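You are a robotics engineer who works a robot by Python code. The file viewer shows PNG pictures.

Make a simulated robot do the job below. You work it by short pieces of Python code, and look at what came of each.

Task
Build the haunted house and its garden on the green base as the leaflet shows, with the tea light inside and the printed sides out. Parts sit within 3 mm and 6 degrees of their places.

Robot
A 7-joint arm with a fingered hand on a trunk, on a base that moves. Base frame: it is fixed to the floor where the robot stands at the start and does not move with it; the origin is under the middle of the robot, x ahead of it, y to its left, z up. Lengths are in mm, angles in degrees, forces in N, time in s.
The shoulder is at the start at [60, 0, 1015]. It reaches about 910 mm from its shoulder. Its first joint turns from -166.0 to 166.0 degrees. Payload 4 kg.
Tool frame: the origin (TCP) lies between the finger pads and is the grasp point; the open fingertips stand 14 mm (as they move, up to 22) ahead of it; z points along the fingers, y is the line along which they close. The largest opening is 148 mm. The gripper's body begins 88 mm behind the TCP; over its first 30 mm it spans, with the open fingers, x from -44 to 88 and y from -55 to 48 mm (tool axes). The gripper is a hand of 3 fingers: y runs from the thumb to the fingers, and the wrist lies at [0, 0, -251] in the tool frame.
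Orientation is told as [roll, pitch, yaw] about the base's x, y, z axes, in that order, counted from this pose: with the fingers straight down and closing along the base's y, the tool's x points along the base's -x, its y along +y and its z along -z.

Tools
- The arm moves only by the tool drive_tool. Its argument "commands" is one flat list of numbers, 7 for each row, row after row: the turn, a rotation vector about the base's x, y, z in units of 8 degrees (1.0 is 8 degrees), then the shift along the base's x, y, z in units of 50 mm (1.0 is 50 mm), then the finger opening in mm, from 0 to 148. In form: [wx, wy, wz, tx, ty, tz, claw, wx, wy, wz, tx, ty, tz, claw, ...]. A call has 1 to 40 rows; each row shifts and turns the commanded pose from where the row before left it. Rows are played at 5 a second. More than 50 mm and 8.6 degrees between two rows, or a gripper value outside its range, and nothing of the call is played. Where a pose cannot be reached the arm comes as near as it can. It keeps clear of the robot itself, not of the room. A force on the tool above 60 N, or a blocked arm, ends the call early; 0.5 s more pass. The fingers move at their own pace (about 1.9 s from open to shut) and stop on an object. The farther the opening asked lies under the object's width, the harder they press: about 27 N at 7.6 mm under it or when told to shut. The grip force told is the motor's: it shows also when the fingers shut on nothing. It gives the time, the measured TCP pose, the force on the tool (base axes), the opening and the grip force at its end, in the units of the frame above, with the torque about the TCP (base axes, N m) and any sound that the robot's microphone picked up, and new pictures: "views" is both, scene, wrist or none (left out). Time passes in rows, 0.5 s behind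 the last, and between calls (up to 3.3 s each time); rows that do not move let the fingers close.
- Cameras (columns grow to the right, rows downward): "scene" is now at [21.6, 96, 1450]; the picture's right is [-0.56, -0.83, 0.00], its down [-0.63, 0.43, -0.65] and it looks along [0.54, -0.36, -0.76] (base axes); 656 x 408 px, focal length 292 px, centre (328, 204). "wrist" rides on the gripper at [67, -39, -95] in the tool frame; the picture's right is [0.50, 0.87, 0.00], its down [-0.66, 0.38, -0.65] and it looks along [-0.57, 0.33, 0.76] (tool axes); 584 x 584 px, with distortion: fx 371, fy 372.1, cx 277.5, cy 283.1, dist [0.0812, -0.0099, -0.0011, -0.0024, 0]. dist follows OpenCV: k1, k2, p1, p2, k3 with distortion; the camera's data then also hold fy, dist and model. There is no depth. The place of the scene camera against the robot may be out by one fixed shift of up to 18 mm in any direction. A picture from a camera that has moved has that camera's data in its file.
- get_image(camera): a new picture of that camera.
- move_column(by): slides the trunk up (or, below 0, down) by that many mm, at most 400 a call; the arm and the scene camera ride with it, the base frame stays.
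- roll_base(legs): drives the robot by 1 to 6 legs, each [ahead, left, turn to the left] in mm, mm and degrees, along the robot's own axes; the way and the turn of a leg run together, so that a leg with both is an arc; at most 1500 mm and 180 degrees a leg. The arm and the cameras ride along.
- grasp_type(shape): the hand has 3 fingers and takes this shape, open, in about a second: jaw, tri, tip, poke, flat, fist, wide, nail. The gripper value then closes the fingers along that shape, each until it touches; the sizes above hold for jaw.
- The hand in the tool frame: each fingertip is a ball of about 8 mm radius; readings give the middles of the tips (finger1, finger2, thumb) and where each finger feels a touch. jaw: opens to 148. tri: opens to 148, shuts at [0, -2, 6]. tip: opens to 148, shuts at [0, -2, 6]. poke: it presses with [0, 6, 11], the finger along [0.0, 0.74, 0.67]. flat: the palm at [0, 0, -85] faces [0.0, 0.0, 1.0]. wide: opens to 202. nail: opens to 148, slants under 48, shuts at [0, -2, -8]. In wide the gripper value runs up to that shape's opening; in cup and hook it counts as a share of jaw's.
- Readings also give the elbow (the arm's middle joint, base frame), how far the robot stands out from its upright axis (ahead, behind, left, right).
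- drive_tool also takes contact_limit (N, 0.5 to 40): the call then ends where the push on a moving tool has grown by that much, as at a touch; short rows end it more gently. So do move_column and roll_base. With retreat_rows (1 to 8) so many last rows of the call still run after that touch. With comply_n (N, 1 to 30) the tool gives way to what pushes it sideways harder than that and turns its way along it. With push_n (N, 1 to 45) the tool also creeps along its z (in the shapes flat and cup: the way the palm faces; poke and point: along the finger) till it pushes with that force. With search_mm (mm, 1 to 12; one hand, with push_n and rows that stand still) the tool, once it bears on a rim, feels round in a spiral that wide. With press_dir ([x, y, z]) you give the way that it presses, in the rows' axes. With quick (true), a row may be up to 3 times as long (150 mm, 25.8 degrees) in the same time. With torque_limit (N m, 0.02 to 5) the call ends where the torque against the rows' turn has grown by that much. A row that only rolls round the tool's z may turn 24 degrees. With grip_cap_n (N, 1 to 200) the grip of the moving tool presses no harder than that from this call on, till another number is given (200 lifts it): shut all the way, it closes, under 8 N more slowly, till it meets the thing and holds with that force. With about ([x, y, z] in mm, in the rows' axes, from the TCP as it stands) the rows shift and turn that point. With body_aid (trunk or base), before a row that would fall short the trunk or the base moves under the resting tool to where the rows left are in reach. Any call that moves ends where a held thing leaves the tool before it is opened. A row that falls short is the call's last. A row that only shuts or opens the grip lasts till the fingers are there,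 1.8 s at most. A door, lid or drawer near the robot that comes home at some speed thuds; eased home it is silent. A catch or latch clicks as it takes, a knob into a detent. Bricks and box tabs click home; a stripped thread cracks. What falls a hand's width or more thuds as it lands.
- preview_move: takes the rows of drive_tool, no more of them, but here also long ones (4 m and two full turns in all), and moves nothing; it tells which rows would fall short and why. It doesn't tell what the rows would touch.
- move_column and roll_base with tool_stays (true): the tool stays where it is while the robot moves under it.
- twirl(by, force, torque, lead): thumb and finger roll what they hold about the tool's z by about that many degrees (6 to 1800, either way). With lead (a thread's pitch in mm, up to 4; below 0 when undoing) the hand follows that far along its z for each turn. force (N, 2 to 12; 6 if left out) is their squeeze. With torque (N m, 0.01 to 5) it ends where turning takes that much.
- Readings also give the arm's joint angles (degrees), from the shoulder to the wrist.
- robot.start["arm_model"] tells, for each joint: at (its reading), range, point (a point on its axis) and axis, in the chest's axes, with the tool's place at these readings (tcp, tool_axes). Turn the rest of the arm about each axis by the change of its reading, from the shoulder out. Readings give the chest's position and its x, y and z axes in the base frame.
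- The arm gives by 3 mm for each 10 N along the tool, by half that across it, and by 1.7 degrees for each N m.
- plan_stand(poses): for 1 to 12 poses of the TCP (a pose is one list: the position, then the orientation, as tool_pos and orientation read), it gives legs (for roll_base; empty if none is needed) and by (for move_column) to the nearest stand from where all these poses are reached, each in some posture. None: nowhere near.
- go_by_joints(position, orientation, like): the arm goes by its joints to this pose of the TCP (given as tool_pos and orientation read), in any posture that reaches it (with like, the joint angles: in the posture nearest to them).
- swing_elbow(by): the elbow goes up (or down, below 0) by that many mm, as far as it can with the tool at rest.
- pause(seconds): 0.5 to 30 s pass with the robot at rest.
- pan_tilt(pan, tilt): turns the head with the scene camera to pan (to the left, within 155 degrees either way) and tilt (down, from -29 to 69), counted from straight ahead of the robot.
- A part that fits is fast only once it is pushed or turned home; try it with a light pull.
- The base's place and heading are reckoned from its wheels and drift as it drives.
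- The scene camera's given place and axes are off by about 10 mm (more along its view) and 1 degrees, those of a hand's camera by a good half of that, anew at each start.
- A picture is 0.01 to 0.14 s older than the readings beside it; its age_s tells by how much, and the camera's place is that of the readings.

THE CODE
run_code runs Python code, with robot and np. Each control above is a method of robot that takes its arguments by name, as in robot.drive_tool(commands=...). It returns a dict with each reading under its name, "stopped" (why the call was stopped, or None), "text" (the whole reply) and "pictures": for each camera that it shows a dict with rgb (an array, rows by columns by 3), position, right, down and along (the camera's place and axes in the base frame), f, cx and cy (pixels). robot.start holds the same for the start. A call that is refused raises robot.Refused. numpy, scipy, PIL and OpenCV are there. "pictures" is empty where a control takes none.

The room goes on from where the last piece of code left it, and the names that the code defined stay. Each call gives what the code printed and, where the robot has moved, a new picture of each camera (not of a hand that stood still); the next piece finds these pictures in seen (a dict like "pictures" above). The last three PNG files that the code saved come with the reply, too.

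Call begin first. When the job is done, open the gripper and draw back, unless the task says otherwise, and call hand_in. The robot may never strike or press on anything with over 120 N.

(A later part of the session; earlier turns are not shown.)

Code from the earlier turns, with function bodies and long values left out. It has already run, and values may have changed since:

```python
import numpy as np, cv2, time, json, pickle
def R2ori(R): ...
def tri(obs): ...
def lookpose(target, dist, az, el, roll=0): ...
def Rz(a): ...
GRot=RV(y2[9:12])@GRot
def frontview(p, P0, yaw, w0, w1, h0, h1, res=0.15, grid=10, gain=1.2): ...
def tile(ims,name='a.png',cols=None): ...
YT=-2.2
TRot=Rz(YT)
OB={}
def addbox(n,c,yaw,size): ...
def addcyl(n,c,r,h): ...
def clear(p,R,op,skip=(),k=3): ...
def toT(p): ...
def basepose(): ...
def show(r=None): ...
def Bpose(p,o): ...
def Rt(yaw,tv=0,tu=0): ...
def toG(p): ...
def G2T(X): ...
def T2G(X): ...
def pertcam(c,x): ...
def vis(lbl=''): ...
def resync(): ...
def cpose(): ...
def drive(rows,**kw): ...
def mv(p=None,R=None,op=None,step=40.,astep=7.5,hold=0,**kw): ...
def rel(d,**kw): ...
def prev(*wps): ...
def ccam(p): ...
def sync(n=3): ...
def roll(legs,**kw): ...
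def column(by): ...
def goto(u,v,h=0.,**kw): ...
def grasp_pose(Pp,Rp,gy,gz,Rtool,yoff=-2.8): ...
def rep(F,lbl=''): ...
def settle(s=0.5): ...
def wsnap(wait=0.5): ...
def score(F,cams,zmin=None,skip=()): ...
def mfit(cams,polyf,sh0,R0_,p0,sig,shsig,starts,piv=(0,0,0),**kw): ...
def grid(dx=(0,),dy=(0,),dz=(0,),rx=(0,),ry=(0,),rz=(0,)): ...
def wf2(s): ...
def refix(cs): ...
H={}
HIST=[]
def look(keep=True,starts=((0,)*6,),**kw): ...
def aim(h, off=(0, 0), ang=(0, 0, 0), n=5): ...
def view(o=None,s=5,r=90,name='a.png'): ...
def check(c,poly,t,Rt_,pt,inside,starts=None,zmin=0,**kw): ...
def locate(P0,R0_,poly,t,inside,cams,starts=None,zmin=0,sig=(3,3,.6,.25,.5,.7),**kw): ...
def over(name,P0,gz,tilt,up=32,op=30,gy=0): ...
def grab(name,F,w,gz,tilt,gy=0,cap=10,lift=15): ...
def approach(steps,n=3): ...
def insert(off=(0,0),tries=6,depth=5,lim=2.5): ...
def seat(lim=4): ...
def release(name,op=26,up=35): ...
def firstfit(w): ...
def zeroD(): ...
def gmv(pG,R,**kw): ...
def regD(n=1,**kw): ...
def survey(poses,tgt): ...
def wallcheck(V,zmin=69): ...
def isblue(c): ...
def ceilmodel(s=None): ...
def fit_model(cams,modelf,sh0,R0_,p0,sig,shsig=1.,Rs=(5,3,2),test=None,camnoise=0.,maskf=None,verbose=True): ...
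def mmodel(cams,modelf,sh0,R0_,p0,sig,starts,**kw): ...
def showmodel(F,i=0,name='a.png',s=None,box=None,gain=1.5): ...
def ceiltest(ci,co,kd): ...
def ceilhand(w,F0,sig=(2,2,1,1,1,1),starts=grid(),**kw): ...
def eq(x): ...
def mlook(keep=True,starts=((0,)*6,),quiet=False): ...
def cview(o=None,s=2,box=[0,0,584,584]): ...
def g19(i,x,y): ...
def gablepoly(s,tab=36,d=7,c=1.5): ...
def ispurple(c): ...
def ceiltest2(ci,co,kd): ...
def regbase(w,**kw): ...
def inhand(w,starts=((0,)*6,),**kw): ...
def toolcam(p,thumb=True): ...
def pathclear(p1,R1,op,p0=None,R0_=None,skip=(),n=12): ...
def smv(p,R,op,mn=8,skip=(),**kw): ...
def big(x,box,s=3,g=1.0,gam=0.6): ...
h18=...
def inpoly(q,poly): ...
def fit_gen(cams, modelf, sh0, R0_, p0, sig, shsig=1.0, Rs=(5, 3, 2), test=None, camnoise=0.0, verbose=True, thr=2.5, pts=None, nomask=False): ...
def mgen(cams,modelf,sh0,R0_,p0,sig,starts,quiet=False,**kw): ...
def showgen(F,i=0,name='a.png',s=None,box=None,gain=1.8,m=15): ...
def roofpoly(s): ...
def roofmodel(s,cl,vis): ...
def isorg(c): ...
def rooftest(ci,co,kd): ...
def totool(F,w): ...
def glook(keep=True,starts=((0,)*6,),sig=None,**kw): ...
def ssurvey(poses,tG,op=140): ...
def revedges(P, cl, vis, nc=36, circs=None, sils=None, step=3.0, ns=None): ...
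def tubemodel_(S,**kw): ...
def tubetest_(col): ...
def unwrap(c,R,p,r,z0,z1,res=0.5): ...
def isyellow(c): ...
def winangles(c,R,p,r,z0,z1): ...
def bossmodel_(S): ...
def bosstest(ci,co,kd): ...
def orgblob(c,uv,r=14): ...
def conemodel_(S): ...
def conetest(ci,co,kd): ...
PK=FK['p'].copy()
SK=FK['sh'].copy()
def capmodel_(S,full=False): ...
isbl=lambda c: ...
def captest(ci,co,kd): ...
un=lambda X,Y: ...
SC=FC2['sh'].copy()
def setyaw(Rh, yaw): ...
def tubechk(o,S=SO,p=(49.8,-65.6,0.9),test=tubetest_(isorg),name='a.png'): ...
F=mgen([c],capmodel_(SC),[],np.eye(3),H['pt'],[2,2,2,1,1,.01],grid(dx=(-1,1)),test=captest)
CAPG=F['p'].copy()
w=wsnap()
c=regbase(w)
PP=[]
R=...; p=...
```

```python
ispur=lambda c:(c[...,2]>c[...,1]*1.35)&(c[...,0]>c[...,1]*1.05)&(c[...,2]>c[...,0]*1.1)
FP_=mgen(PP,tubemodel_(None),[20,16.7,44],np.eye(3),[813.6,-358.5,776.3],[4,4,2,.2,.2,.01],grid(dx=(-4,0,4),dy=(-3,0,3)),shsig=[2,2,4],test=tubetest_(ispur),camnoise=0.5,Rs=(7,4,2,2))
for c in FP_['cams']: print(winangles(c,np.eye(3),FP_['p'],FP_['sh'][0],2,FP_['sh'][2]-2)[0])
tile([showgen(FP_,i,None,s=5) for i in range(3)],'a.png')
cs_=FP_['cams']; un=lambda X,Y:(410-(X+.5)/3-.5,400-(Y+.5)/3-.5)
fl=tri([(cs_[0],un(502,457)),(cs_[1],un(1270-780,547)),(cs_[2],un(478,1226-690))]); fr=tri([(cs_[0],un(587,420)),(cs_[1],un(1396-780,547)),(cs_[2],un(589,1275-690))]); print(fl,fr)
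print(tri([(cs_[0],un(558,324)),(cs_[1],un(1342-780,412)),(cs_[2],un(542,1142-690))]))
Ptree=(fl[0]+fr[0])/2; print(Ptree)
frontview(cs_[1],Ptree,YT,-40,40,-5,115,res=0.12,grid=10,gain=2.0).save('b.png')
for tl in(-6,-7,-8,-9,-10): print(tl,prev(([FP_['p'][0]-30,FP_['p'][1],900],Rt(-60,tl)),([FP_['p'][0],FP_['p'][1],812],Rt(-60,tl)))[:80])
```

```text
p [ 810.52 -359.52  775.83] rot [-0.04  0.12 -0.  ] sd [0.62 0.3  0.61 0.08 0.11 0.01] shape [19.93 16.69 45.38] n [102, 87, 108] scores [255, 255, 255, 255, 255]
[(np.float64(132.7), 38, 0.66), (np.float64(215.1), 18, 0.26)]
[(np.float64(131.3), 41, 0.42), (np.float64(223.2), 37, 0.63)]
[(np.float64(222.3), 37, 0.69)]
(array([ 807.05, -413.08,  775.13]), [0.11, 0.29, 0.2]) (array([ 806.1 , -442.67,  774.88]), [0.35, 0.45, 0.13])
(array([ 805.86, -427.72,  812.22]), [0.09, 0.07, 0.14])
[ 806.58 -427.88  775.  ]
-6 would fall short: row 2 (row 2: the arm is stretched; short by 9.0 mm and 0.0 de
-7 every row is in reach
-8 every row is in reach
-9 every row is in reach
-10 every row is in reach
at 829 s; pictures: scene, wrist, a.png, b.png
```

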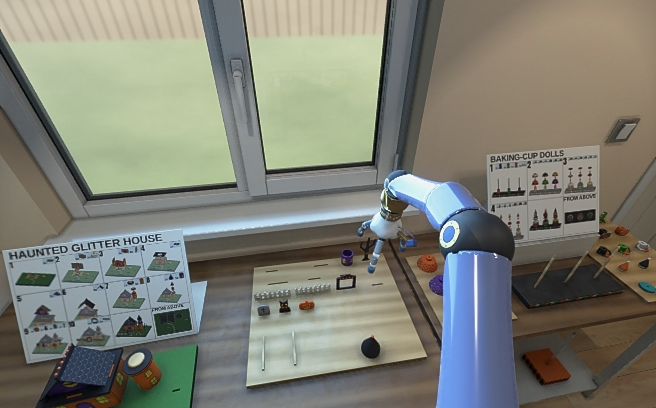

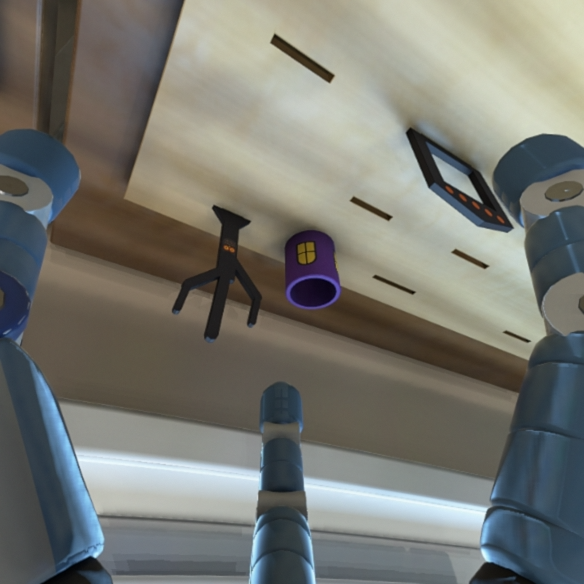

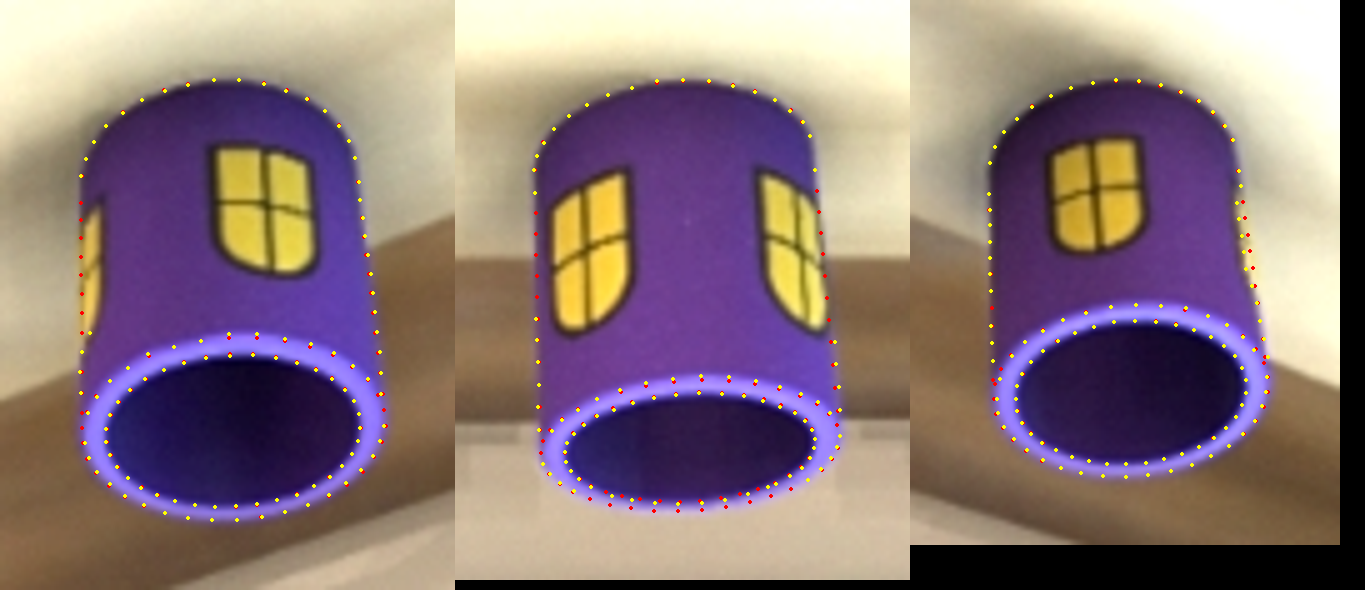

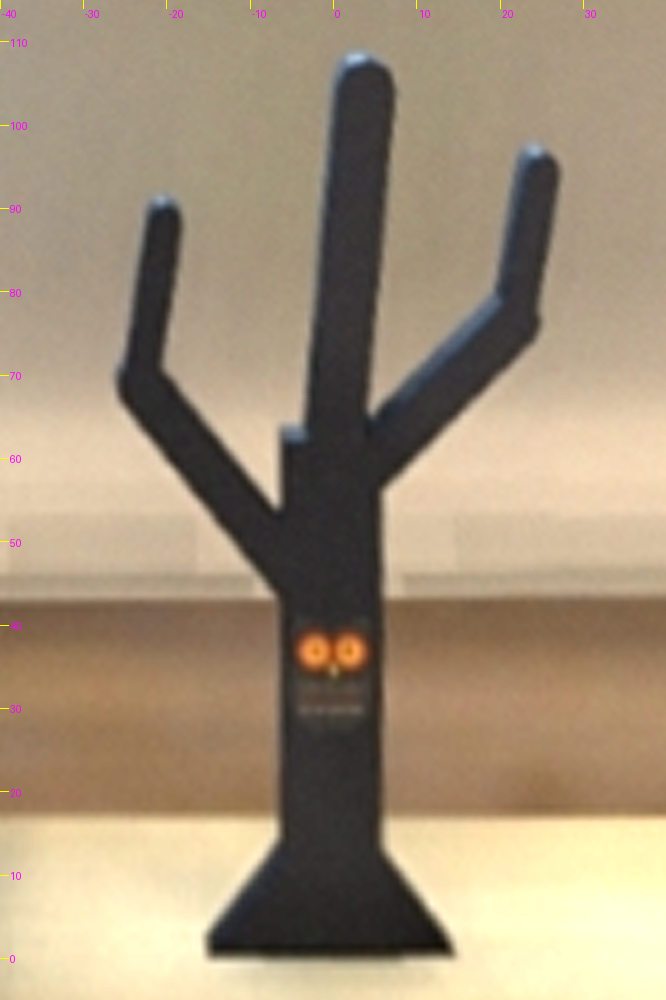

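```python
ZT=775.1
SP=np.array([20,16.7,45.4]); PPu=FP_['p'].copy(); addcyl('tubeP',PPu-[0,0,.8],20,46)
Pt=Ptree+TRot@[2,0,0]; OB.pop('tree')
addbox('tree',Pt,YT,[4,30,12]); addbox('tree2',Pt+[0,-1,0],YT,[4,15,109]); addbox('tree3',Pt+[0,-1,45],YT,[4,54,48]); addbox('tree4',Pt+[0,-22,60],YT,[4,12,39])
addbox('sill',[990,-300,765],0,[180,1200,200])
Rg=Rt(-60,-8.5); gz=31; pg=PPu+[0,0,gz]-Rg@[0,0,6]
for dz in (0,20,40,70): print(clear(pg+[0,0,dz],Rg,54,['tubeP','tray'],k=4))
print(prev((pg+[-40,20,110],Rg),(pg+[0,0,40],Rg),(pg,Rg)))
```

```text
[(25.7, 'tree2'), (28.6, 'tree3'), (35.0, 'sill'), (39.2, 'tree')]
[(28.8, 'tree3'), (35.0, 'sill'), (41.5, 'tree2'), (49.0, 'tree')]
[(28.8, 'tree3'), (35.0, 'sill'), (43.4, 'tree2'), (62.0, 'tree4')]
[(29.0, 'tree3'), (35.0, 'sill'), (43.6, 'tree2'), (63.8, 'tree4')]
every row is in reach
at 829 s; pictures: scene, wrist
```

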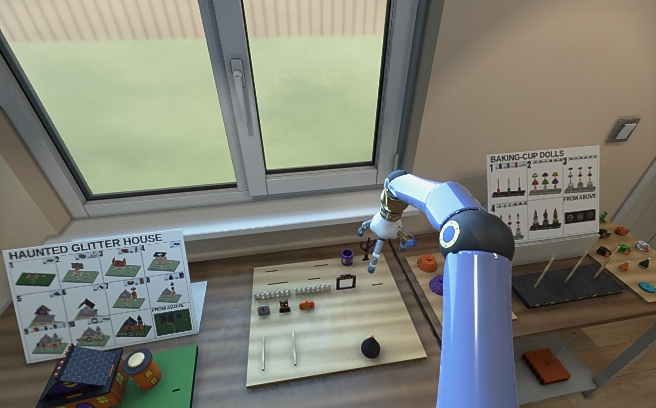

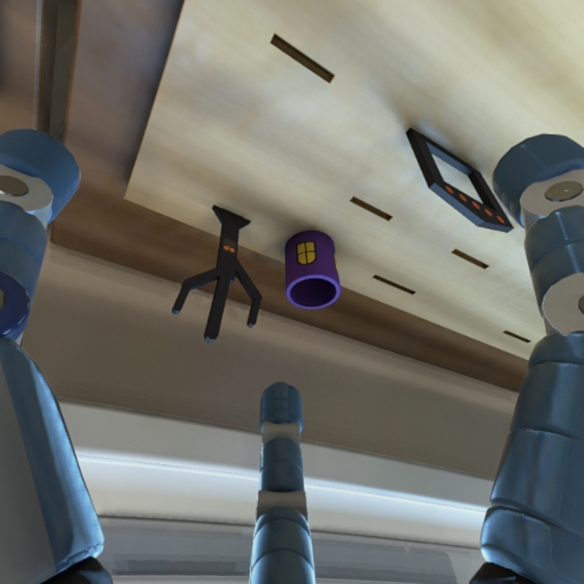

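```python
smv([700,-380,945],lookpose(np.array([812,-385,820.]),260,0,45)[1],140); mv(op=58,hold=5)
smv(pg+[-45,15,110],Rg,58,step=25); smv(pg+[0,0,42],Rg,58,step=15,hold=1)
w=wsnap(); F=mgen([w],tubemodel_(SP),[],np.eye(3),PPu,[2,2,1.5,.2,.2,.01],grid(dx=(-1.5,1.5)),test=tubetest_(ispur)); print(totool(F,w)[1], w['tp']-w['cp'])
pg=F['p']+[0,0,gz]-w['tR']@[-0.3,0.3,6]+(w['cp']-w['tp']); print(prev((pg,Rg)))
mv([pg[0],pg[1],cpose()[0][2]],step=5); r=mv(pg,step=5,contact_limit=2.5,hold=1); show()
w=wsnap(); F=mgen([w],tubemodel_(SP),[],np.eye(3),F['p'],[2,2,1.5,.2,.2,.01],grid(dx=(-1.5,1.5)),test=tubetest_(ispur)); Rh0,ph0=totool(F,w); print(ph0+Rh0@[0,0,gz]); showgen(F,0,'a.png',s=4)
```

```text
p [ 810.34 -358.74  776.49] rot [-0.17 -0.3   0.  ] sd [0.09 0.05 0.14 0.08 0.09 0.01] shape [] n [95] scores [72, 72]
[ 7.28 -7.64 77.38] [-0.83 -1.68 -0.23]
every row is in reach
t 839.8 pos [ 810.13 -357.46  815.  ] ori [  7.5   -4.3  -60.11] F [-1.56  0.11 -0.5 ] Tq [-0.02  0.01  0.02] open 58.9 grip 0.0 stop None q [8.3, 76.8, 12.1, 30.0, -11.9, 65.3, -32.4]
p [ 810.07 -359.05  776.47] rot [-0.15 -0.37  0.  ] sd [0.09 0.05 0.1  0.07 0.08 0.01] shape [] n [90] scores [65, 65]
[-1.21 -2.3   6.81]
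at 840 s; pictures: scene, wrist, a.png
```

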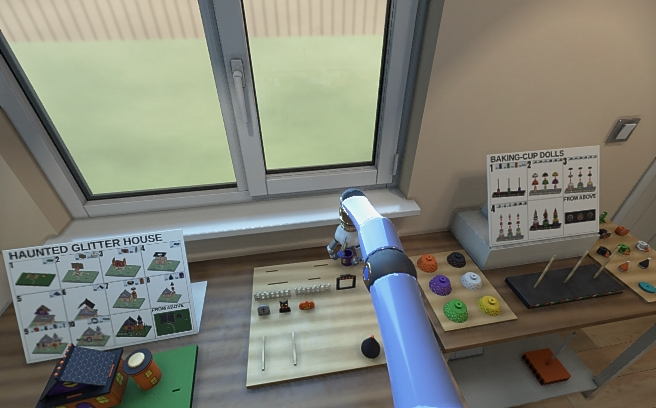

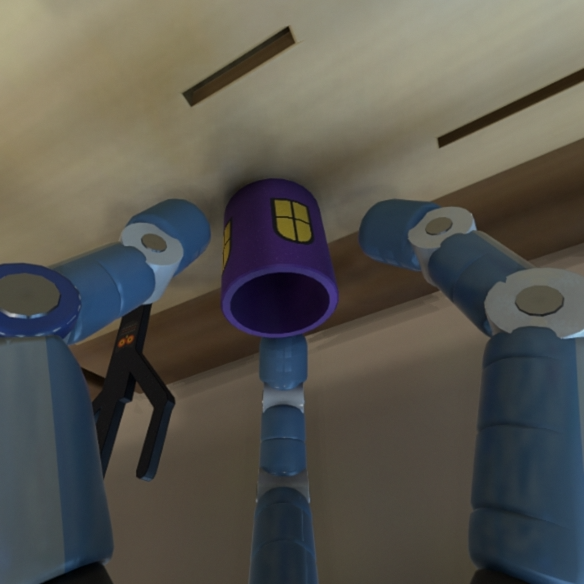

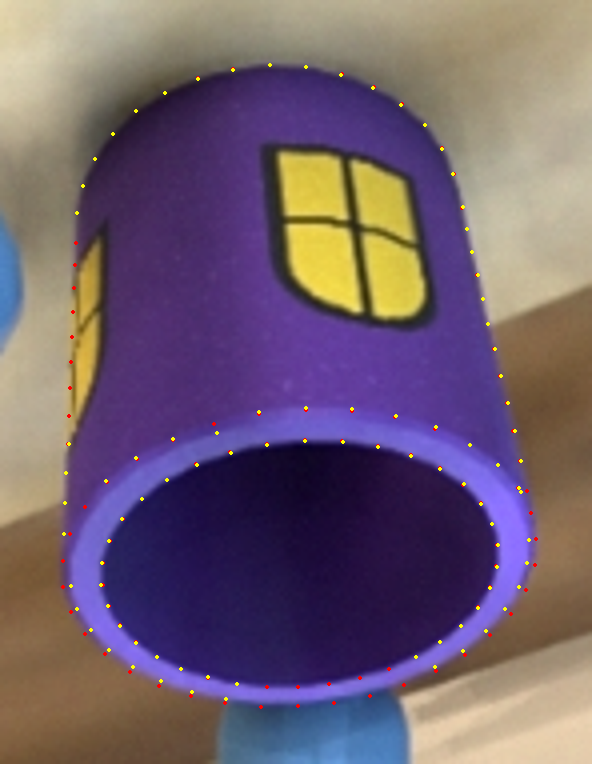

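```python
d=w['tR']@(ph0+Rh0@[0,0,gz]-[-0.3,0.3,6]); rel(0.6*d,step=2,hold=1)
w=wsnap(); F=mgen([w],tubemodel_(SP),[],np.eye(3),F['p'],[2,2,1.5,.2,.2,.01],grid(dx=(-1.5,1.5)),test=tubetest_(ispur)); Rh0,ph0=totool(F,w); print(ph0+Rh0@[0,0,gz])
r=rel([0,0,0],op=20,hold=3,grip_cap_n=10); show()
r=rel([0,0,20],step=2,contact_limit=6,hold=1); show()
w=wsnap(); tc=toolcam(w)
F=mgen([tc],tubemodel_(SP),[],Rh0,ph0,[2,2,2,4,4,.01],grid(dx=(-2,0,2),dy=(-2,0,2),ry=(-4,0,4)),test=tubetest_(ispur)); showgen(F,0,'a.png',s=4)
print('axis in tool',F['R'][:,2],'before',Rh0[:,2])
```

```text
p [ 810.43 -359.67  776.85] rot [-0.19 -0.41  0.  ] sd [0.09 0.05 0.1  0.07 0.08 0.01] shape [] n [91] scores [66, 66]
[ 0.3  -1.11  6.58]
t 842.9 pos [ 810.21 -359.48  815.  ] ori [  7.6   -4.3  -60.11] F [-0.    0.16  0.1 ] Tq [-0.03  0.04  0.01] open 36.5 grip 10.4 stop None q [8.4, 76.9, 12.1, 30.0, -11.9, 65.2, -32.6] ('touch', [[16.8, 8.3, 4.9], [-16.2, 10.5, 4.2], [0.2, -18.8, 5.7]])
t 845.3 pos [ 809.5  -359.34  833.5 ] ori [  7.6   -4.3  -60.11] F [ 0.02 -0.32 -0.4 ] Tq [ 0.01  0.   -0.02] open 36.5 grip 10.0 stop None q [8.5, 75.1, 12.2, 30.1, -11.7, 66.8, -32.6] ('touch', [[17.1, 9.7, 4.7], [-16.8, 10.6, 5.0], [-0.1, -18.7, 6.2]])
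p [ 1.87 -3.17 36.63] rot [179.87  -6.92 120.21] sd [0.09 0.06 0.11 0.08 0.09 0.01] shape [] n [76] scores [56, 56, 56, 55, 55]
axis in tool [-0.06  0.11 -0.99] before [-0.07  0.13 -0.99]
at 846 s; pictures: scene, wrist, a.png
```

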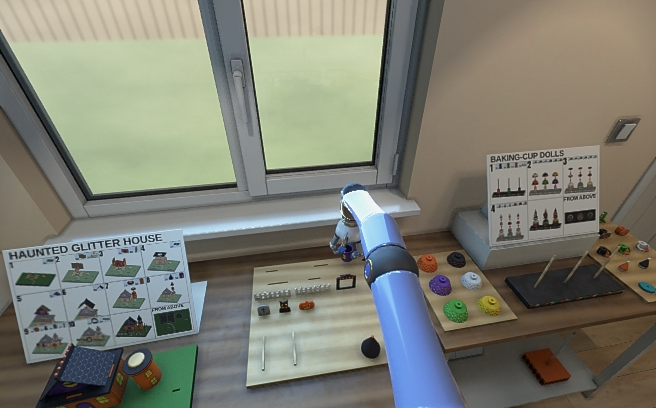

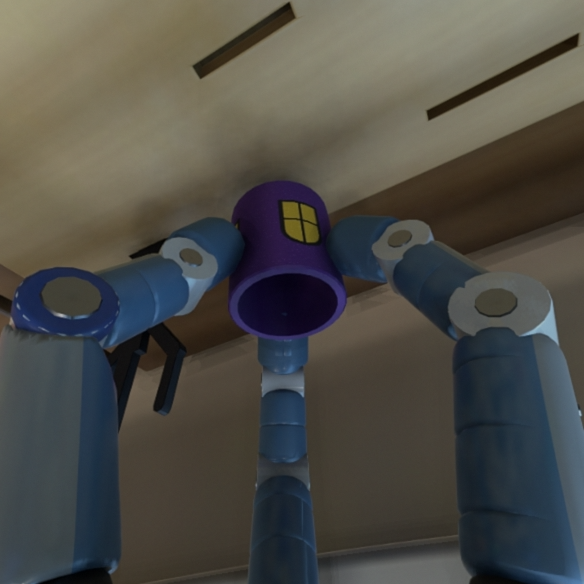

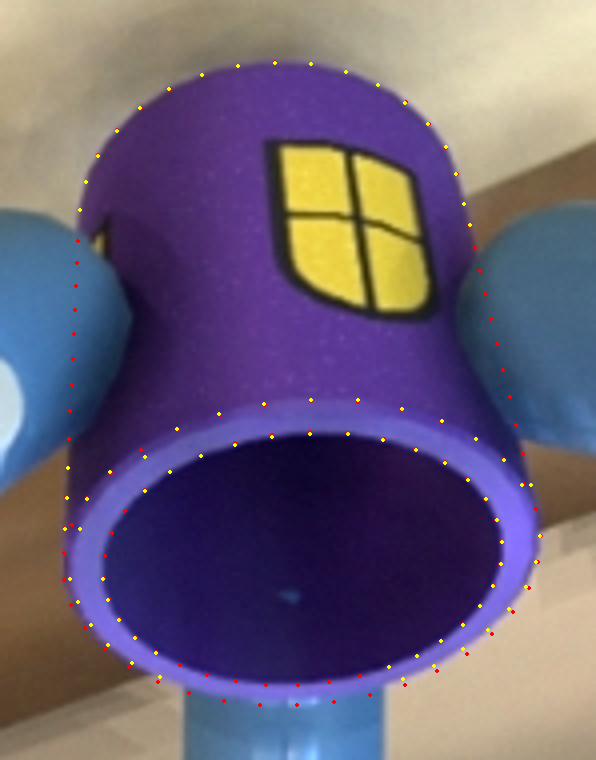

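```python
a,_=winangles(tc,F['R'],F['p'],20,2,43); print(a)
wa=max(a,key=lambda x:x[2])[0]; Rh=F['R']@Rz(wa-45+0.5)
c4=[(abs(R2ori(GRot@(Rh@Rz(90*k_)).T)[2]-35),k_) for k_ in range(4)]; Rh=Rh@Rz(90*min(c4)[1])
H.clear(); H.update(R=Rh,p=F['p'],model=tubemodel_(SP),test=tubetest_(ispur),d=0.,Rt=np.eye(3),pt=np.array([50.2,-65.7,88.2]),sig=[1,1,.7,1.5,1.5,.01]); HIST.clear(); OB.pop('tubeP')
Rd=GRot@H['R'].T; pd=G2T(H['pt'])-Rd@H['p']; print(R2ori(Rd),pd,clear(pd,Rd,56))
p=cpose()[0]; smv([p[0]-5,p[1],p[2]+45],Rg,36,step=10) if False else None
mv([p[0]-8,p[1],p[2]+45],step=10); mv([740,-330,945],step=20)
print(prev(([560,-50,970],Rt(-10,0)),(pd+[0,0,55],Rd),(pd,Rd)))
```

```text
[(np.float64(133.3), 37, 0.53)]
[ 6.03 -3.42 34.45] [529.81 203.5  904.38] [(12.9, 'capT'), (19.4, 'hgB'), (21.5, 'hroof1')]
every row is in reach
at 849 s; pictures: scene, wrist
```

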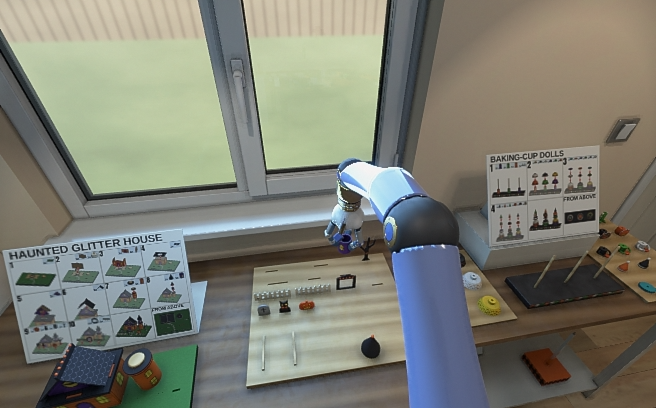

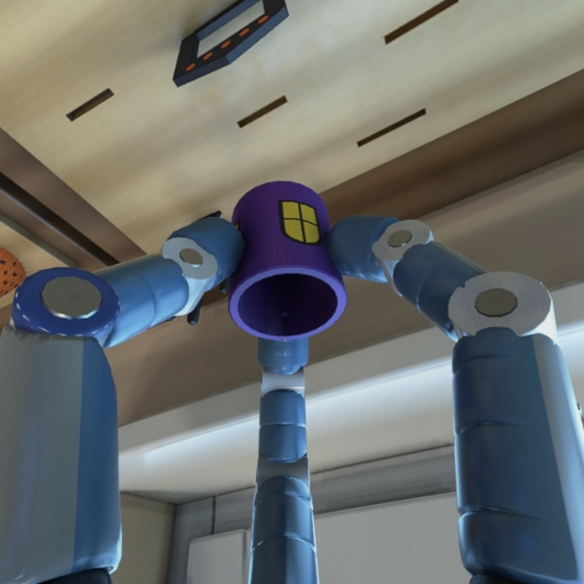

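```python
OB.pop('hgB'); OB.pop('hgF'); OB.pop('light',None)
smv([560,-50,970],Rt(-10,0),20,step=30); smv(pd+[0,-30,60],Rd,20,step=30); smv(pd+[0,0,50],Rd,20,step=10,hold=1)
def capchk(o,name='a.png'):
    Ft=mgen([o['c']],capmodel_(SC),[],np.eye(3),CAPG,[1.5,1.5,.5,.2,.2,.01],grid(),test=lambda ci,co,kd:captest(ci,co,kd)&~ispur(ci)&~ispur(co),quiet=True,Rs=(4,2)); print('   cap',Ft['p'],'sc',int(Ft['score']))
    if name: showgen(Ft,0,name,s=5,gain=1.3,m=30)
o=glook(coarse=3,starts=grid(rx=(-2,0,2),ry=(-2,0,2))); capchk(o); showgen(o['F'],0,'b.png',s=4)
```

```text
pos [ 1.94  1.2  50.65] ang [ 0.93 -0.25  0.13] D [1.67 0.61 0.54] hand [ 1.57 -2.83 36.58] [ 173.79    0.31 -148.61] sc 47 nb 250 sd [0.31 0.28 0.2 ] F [-0.    0.35 -0.03]
   cap [ 50.12 -65.58  70.62] sc 66
at 856 s; pictures: scene, wrist, a.png, b.png
```

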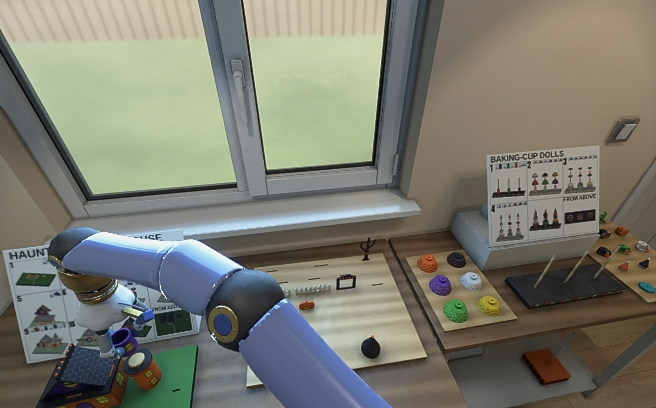

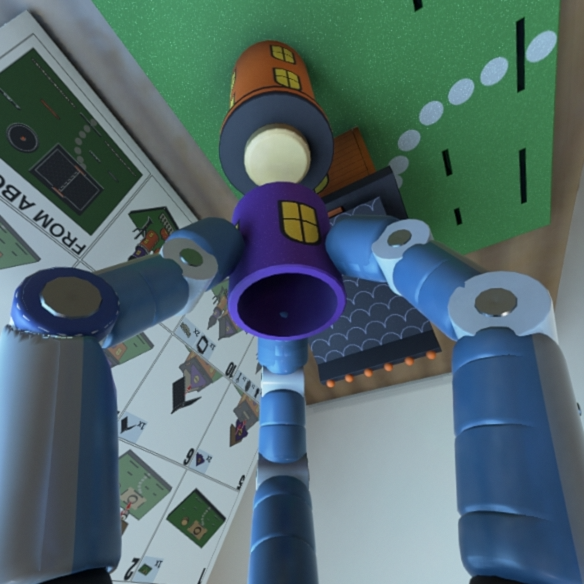

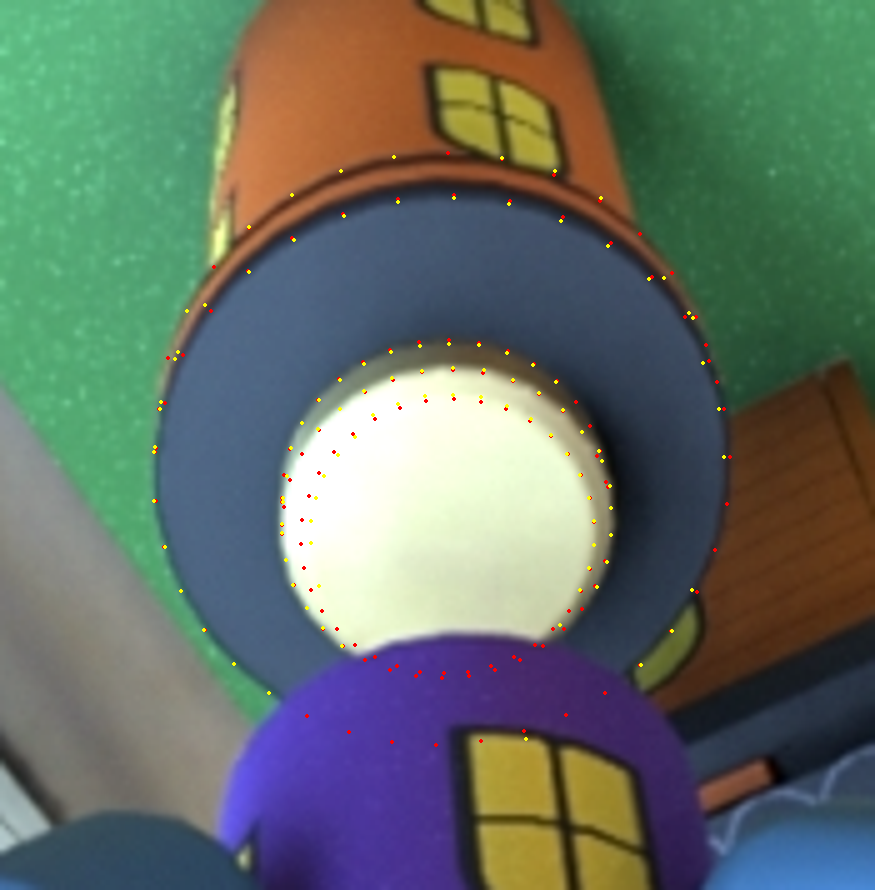

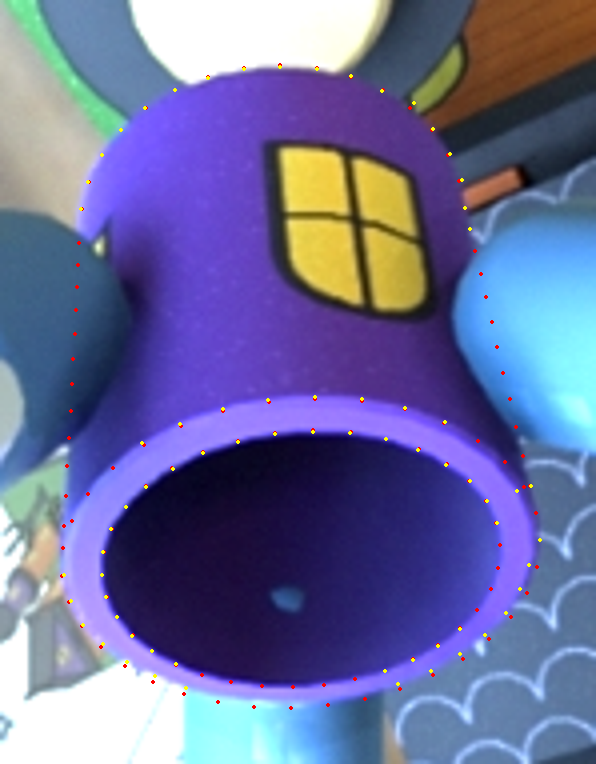

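```python
H['pt']=np.array([50.15,-65.65,88.2])
for h in (28,18,11):
    r=mv(*aim(h,n=3),step=8,hold=1,contact_limit=2.5); o=glook()
    if r['stopped']: break
if not r['stopped']:
    p,R=aim(-2,n=3); p0=cpose()[0]; mv([p[0],p[1],p0[2]],step=3)
    r=mv(p,step=1,contact_limit=2.5); show(); o=glook(keep=False)
```

```text
pos [ 1.03 -0.34 29.24] ang [-0.02  0.06  0.13] D [2.78 0.32 1.71] hand [ 1.59 -2.77 36.52] [ 173.91    0.27 -148.61] sc 47 nb 248 sd [0.26 0.28 0.18] F [ 0.27  0.22 -0.11]
pos [ 0.24  1.11 17.55] ang [0.18 0.12 0.12] D [2.55 1.44 0.7 ] hand [ 1.58 -2.65 36.56] [ 174.05    0.2  -148.6 ] sc 45 nb 237 sd [0.24 0.27 0.18] F [ 0.22  0.19 -0.18]
pos [-0.36  0.45 10.51] ang [-0.08  0.08  0.14] D [2.06 1.41 0.36] hand [ 1.71 -2.86 36.4 ] [ 173.83    0.25 -148.61] sc 46 nb 224 sd [0.23 0.26 0.17] F [ 0.17 -0.19 -0.04]
t 864.4 pos [527.91 202.58 903.6 ] ori [ 5.1  -2.4  34.49] F [-1.  -0.2  1.3] Tq [0.04 0.03 0.01] open 36.6 grip 9.9 stop stopped in row 14: the force on the tool changed by as much as was asked; the commanded pose now lies on the row's line, as far along as the tool got q [-35.9, 63.2, 34.6, 47.9, -27.9, 71.4, -64.1] ('touch', [[16.5, 8.2, 5.9], [-16.8, 9.9, 5.0], [-0.3, -19.3, 6.5]])
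pos [-0.26 -0.79 -0.07] ang [ 0.14 -0.03  0.14] D [2.28 0.05 0.43] hand [ 1.38 -2.42 36.43] [ 174.49    0.48 -148.63] sc 46 nb 204 sd [0.22 0.25 0.16] F [ 0.01 -0.03  1.19]
at 865 s; pictures: scene, wrist
```

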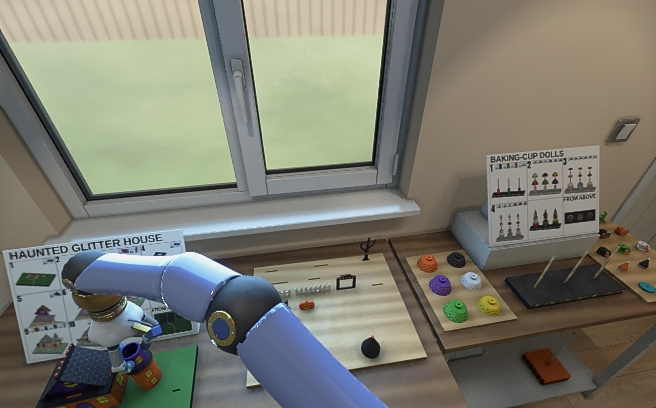

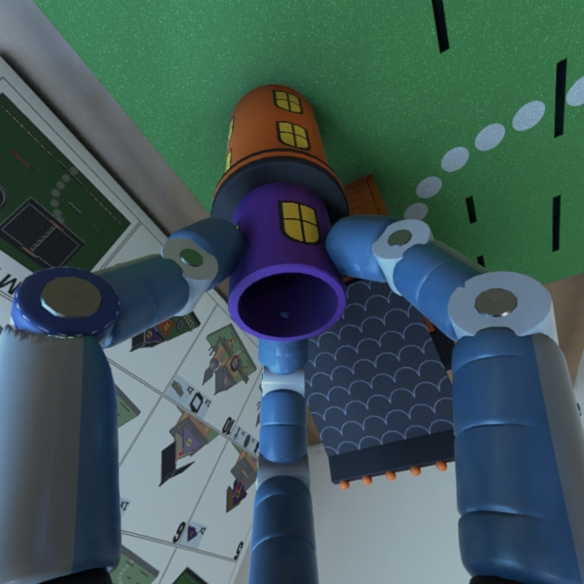

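```python
r=rel([0,0,0],op=56,hold=3); rel([0,0,42],step=8,hold=1)
w=wsnap(); c=regbase(w)
F=mgen([c],tubemodel_(SP),[],np.eye(3),H['pt'],[2,2,2,1,1,.01],grid(dx=(-1,1)),test=tubetest_(ispur)); PUG=F['p'].copy(); PUT=F['p']+F['R']@[0,0,SP[2]]; print(PUT,winangles(c,F['R'],F['p'],20,2,43)[0])
showgen(F,0,'a.png',s=4,gain=1.3,m=40); addcyl('tubePT',G2T([50,-66,87]),20,47)
rel([0,0,20]); smv([500,60,985],Rt(10,0),56); smv([490,-300,920],Rt(0,0),56)
column(70); sync()
print(prev(([500,60,1000],Rt(20,0)),(G2T([50,-66,200]),Rt(35,0)),(G2T([50,-66,143]),Rt(35,0))))
```

```text
reg [ 1.47  0.5  -0.09 -0.02 -0.17  0.12] sd [0.3  0.36 0.21 0.07 0.06 0.03] n [96, 92, 0, 45] med 0.07
p [ 49.74 -66.68  88.33] rot [ 0.19 -0.1  -0.  ] sd [0.07 0.11 0.16 0.09 0.1  0.01] shape [] n [96] scores [69, 69]
[ 49.66 -66.84 133.73] [(np.float64(225.5), 38, 0.41), (np.float64(303.7), 9, 0.18)]
chest [-58.4, -295.1, 1144.9] [-582.0, 8.0] None
every row is in reach
at 878 s; pictures: scene, wrist, a.png
```

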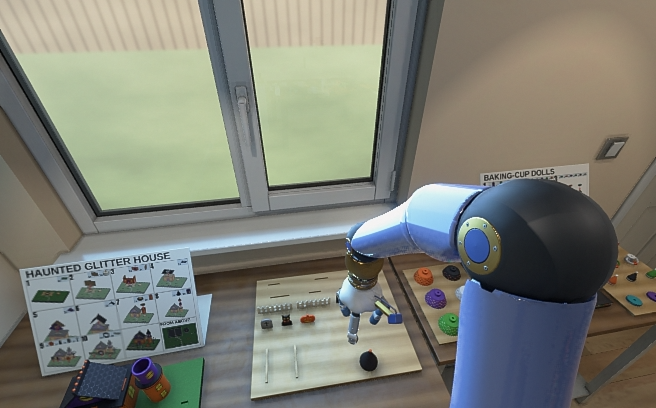

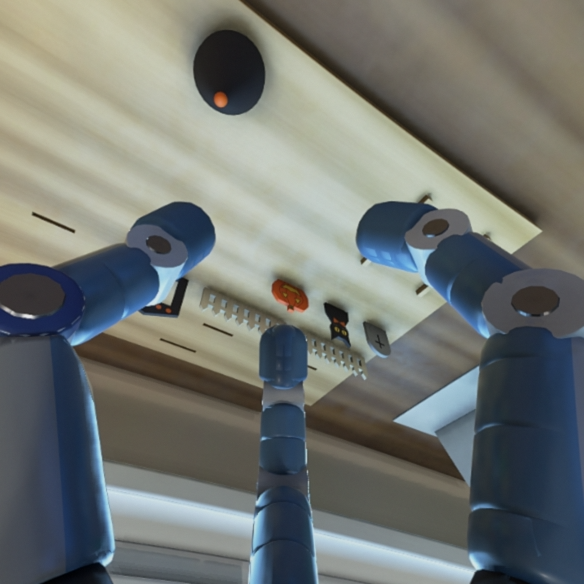

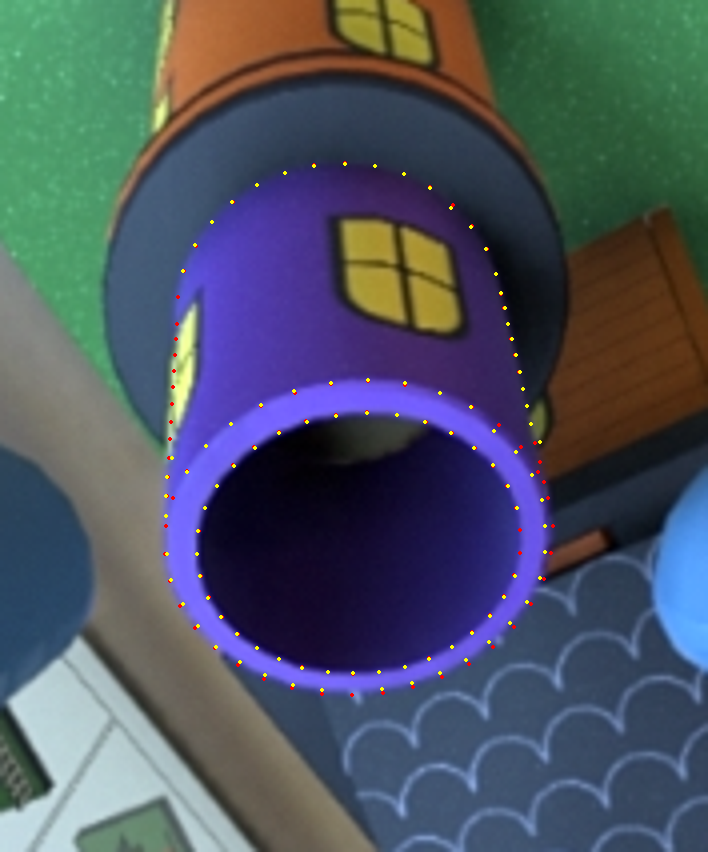

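```python
Rg=Rt(0,0); gz=11.6; pg=PK+[0,0,gz+6]; KS=['cone','cone2','cone3']
smv([pg[0],pg[1],890],Rg,64); smv(pg+[0,0,45],Rg,64,step=15,hold=1,mn=5)
w=wsnap(); F=mgen([w],conemodel_(SK),[],np.eye(3),PK,[3,3,1.5,.2,.2,.01],grid(dx=(-2,0,2),dy=(-2,0,2)),test=conetest); print(totool(F,w)[1], w['tp']-w['cp'])
pg=F['p']+[0,0,gz]-w['tR']@[-0.4,0.1,6]+(w['cp']-w['tp'])
mv([pg[0],pg[1],cpose()[0][2]],step=5); r=mv(pg+[0,0,4],step=5,contact_limit=2.5,hold=1); show()
w=wsnap(); F=mgen([w],conemodel_(SK),[],np.eye(3),F['p'],[2,2,1.5,.2,.2,.01],grid(dx=(-1.5,1.5)),test=conetest); Rh0,ph0=totool(F,w); print(ph0+Rh0@[0,0,gz]); showgen(F,0,'a.png',s=3)
```

```text
p [ 493.04 -342.78  776.53] rot [0.03 0.02 0.  ] sd [0.07 0.05 0.14 0.07 0.09 0.01] shape [] n [68] scores [66, 66, 65, 65, 65]
[ 1.7  -0.46 62.59] [-0.52  0.12  0.11]
t 883.6 pos [ 493.68 -341.83  798.5 ] ori [ 0.    0.1  -0.11] F [-0.62 -0.58  0.  ] Tq [ 0.02 -0.    0.03] open 63.9 grip 0.1 stop None q [15.0, 46.0, 9.3, 121.0, -26.7, 15.0, -72.7]
p [ 493.75 -343.22  776.98] rot [0.02 0.08 0.  ] sd [0.08 0.06 0.09 0.12 0.16 0.01] shape [] n [43] scores [41, 19]
[-0.75 -0.8  10.3 ]
at 884 s; pictures: scene, wrist, a.png
```

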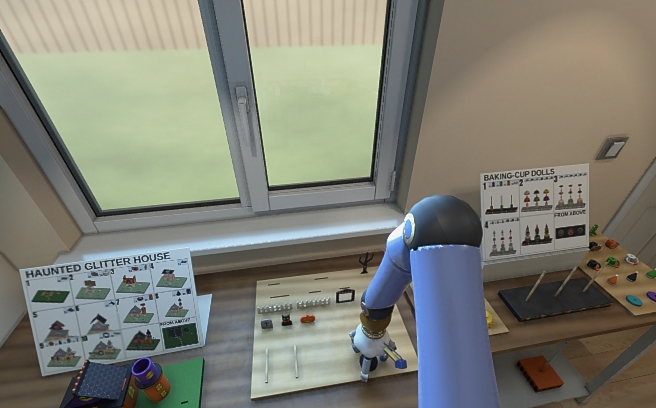

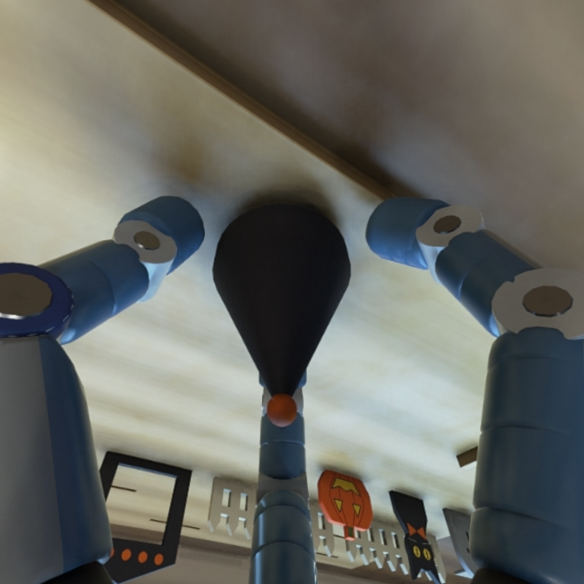

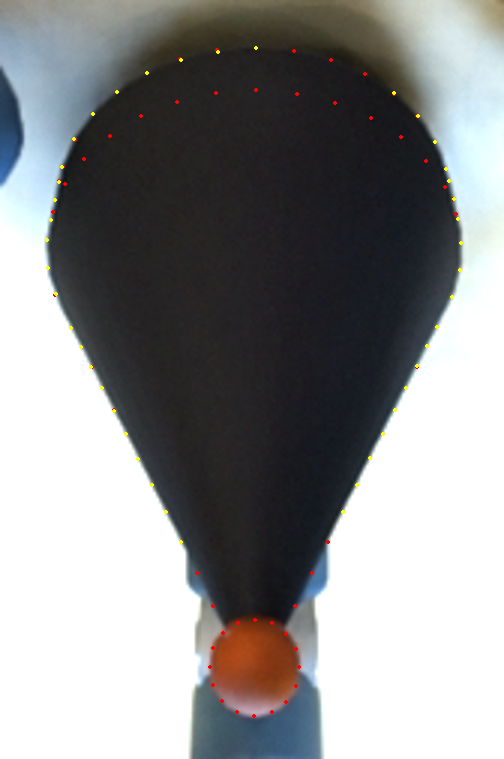

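```python
h18b=h18[h18.index('def fit_gen'):h18.index('def mgen')].replace("None,thr,m); ok&=vis","None,thr,None); q=np.clip(uv.round().astype(int),0,583); ok&=vis&((kd==200)|(~m[q[:,1],q[:,0]] if m is not None else True))")
exec(h18b)
r=rel([0.2,-0.5,-4.2],step=2,contact_limit=2,hold=1); show()
w=wsnap(); F=mgen([w],conemodel_(SK),[],np.eye(3),F['p'],[2,2,1.5,.2,.2,.01],grid(dx=(-1.5,0,1.5)),test=conetest); Rh0,ph0=totool(F,w); print(ph0+Rh0@[0,0,gz])
r=rel([0,0,0],op=30,hold=3,grip_cap_n=12); show()
r=rel([0,0,25],step=2,contact_limit=6,hold=1); show()
w=wsnap(); tc=toolcam(w)
F=mgen([tc],conemodel_(SK),[],Rh0,ph0,[2,2,2,3,3,.01],grid(dx=(-1,1),dy=(-1,1)),test=conetest); showgen(F,0,'a.png',s=3)
```

```text
t 885.1 pos [ 493.54 -341.78  792.5 ] ori [ 0.    0.1  -0.11] F [-0.25  0.87 -0.5 ] Tq [ 0.02  0.03 -0.02] open 63.9 grip 0.0 stop None q [14.8, 46.9, 8.8, 120.7, -26.9, 14.3, -72.6]
p [ 493.94 -342.61  776.64] rot [ 0.2  -0.15 -0.  ] sd [0.08 0.05 0.08 0.08 0.12 0.01] shape [] n [53] scores [48, 48, 48]
[-0.78 -0.    4.86]
t 887.2 pos [ 493.45 -341.82  792.6 ] ori [ 0.    0.1  -0.11] F [-0.14 -0.12  0.21] Tq [ 0.03  0.   -0.05] open 45.2 grip 11.4 stop None q [14.8, 46.8, 8.8, 120.7, -26.9, 14.3, -72.5] ('touch', [[21.0, 13.0, 5.9], [-21.5, 13.4, 5.5], [-0.5, -24.0, 6.2]])
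t 890.2 pos [ 491.59 -344.1   817.7 ] ori [ 0.    0.   -0.11] F [ 0.43 -0.25 -0.4 ] Tq [ 0.01 -0.05  0.02] open 45.2 grip 12.2 stop None q [16.7, 42.8, 11.1, 122.1, -26.1, 17.4, -73.5] ('touch', [[21.2, 13.2, 5.8], [-20.9, 13.0, 5.6], [-0.5, -24.0, 5.0]])
p [-0.63  0.96 15.92] rot [-179.65    0.05  179.91] sd [0.08 0.06 0.09 0.1  0.16 0.01] shape [] n [42] scores [39, 39, 39, 27]
at 891 s; pictures: scene, wrist, a.png
```

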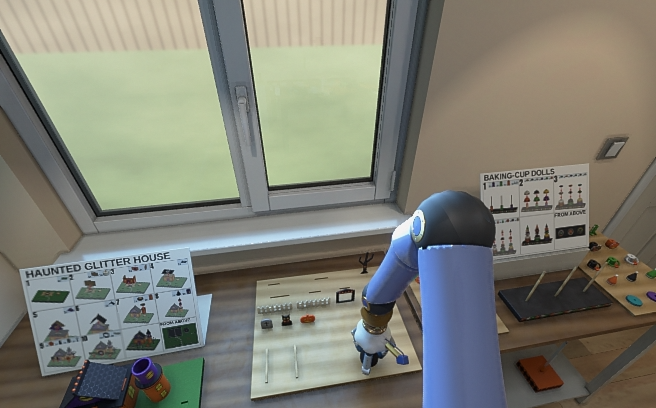

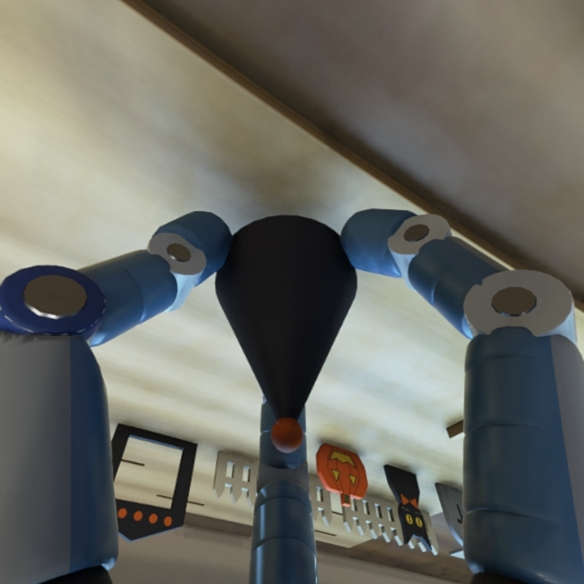

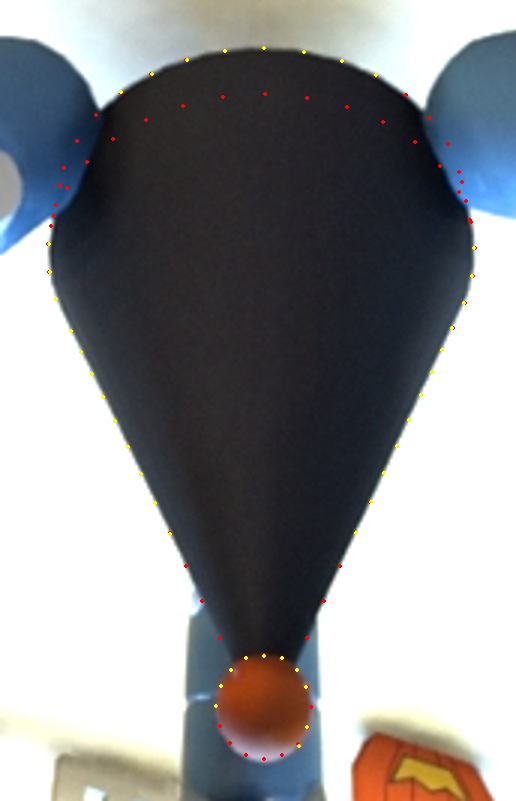

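```python
for n_ in KS: OB.pop(n_)
H.clear(); H.update(R=setyaw(F['R'],32),p=F['p'],model=conemodel_(SK),test=conetest,d=0.,Rt=np.eye(3),pt=np.array([49.8,-66.5,126.1]),sig=[.7,.7,.5,.7,.7,.01]); HIST.clear()
Rd=GRot@H['R'].T; pd=G2T(H['pt'])-Rd@H['p']; print(R2ori(Rd),pd,clear(pd,Rd,62))
p=cpose()[0]; mv([p[0],p[1],900],step=15); smv([510,0,985],Rt(20,0),30,step=30); smv(pd+[0,-25,60],Rd,30,step=25); smv(pd+[0,0,45],Rd,30,step=10,hold=1)
o=glook(coarse=3); tubechk(o,SP,PUG,tubetest_(ispur)); showgen(o['F'],0,'b.png',s=3)
```

```text
[-0.37 -0.01 35.22] [529.27 202.36 921.41] [(9.5, 'tubePT'), (30.8, 'hroof1'), (33.3, 'capT')]
pos [ 0.8   2.18 45.26] ang [ 0.28 -0.49  0.2 ] D [0.72 1.91 0.02] hand [-0.84  1.13 15.69] [-179.4     0.49 -148.  ] sc 30 nb 243 sd [0.33 0.41 0.24] F [-0.37  0.41 -0.35]
   tube top [ 49.59 -66.83 134.09] sc 56
at 899 s; pictures: scene, wrist, a.png, b.png
```

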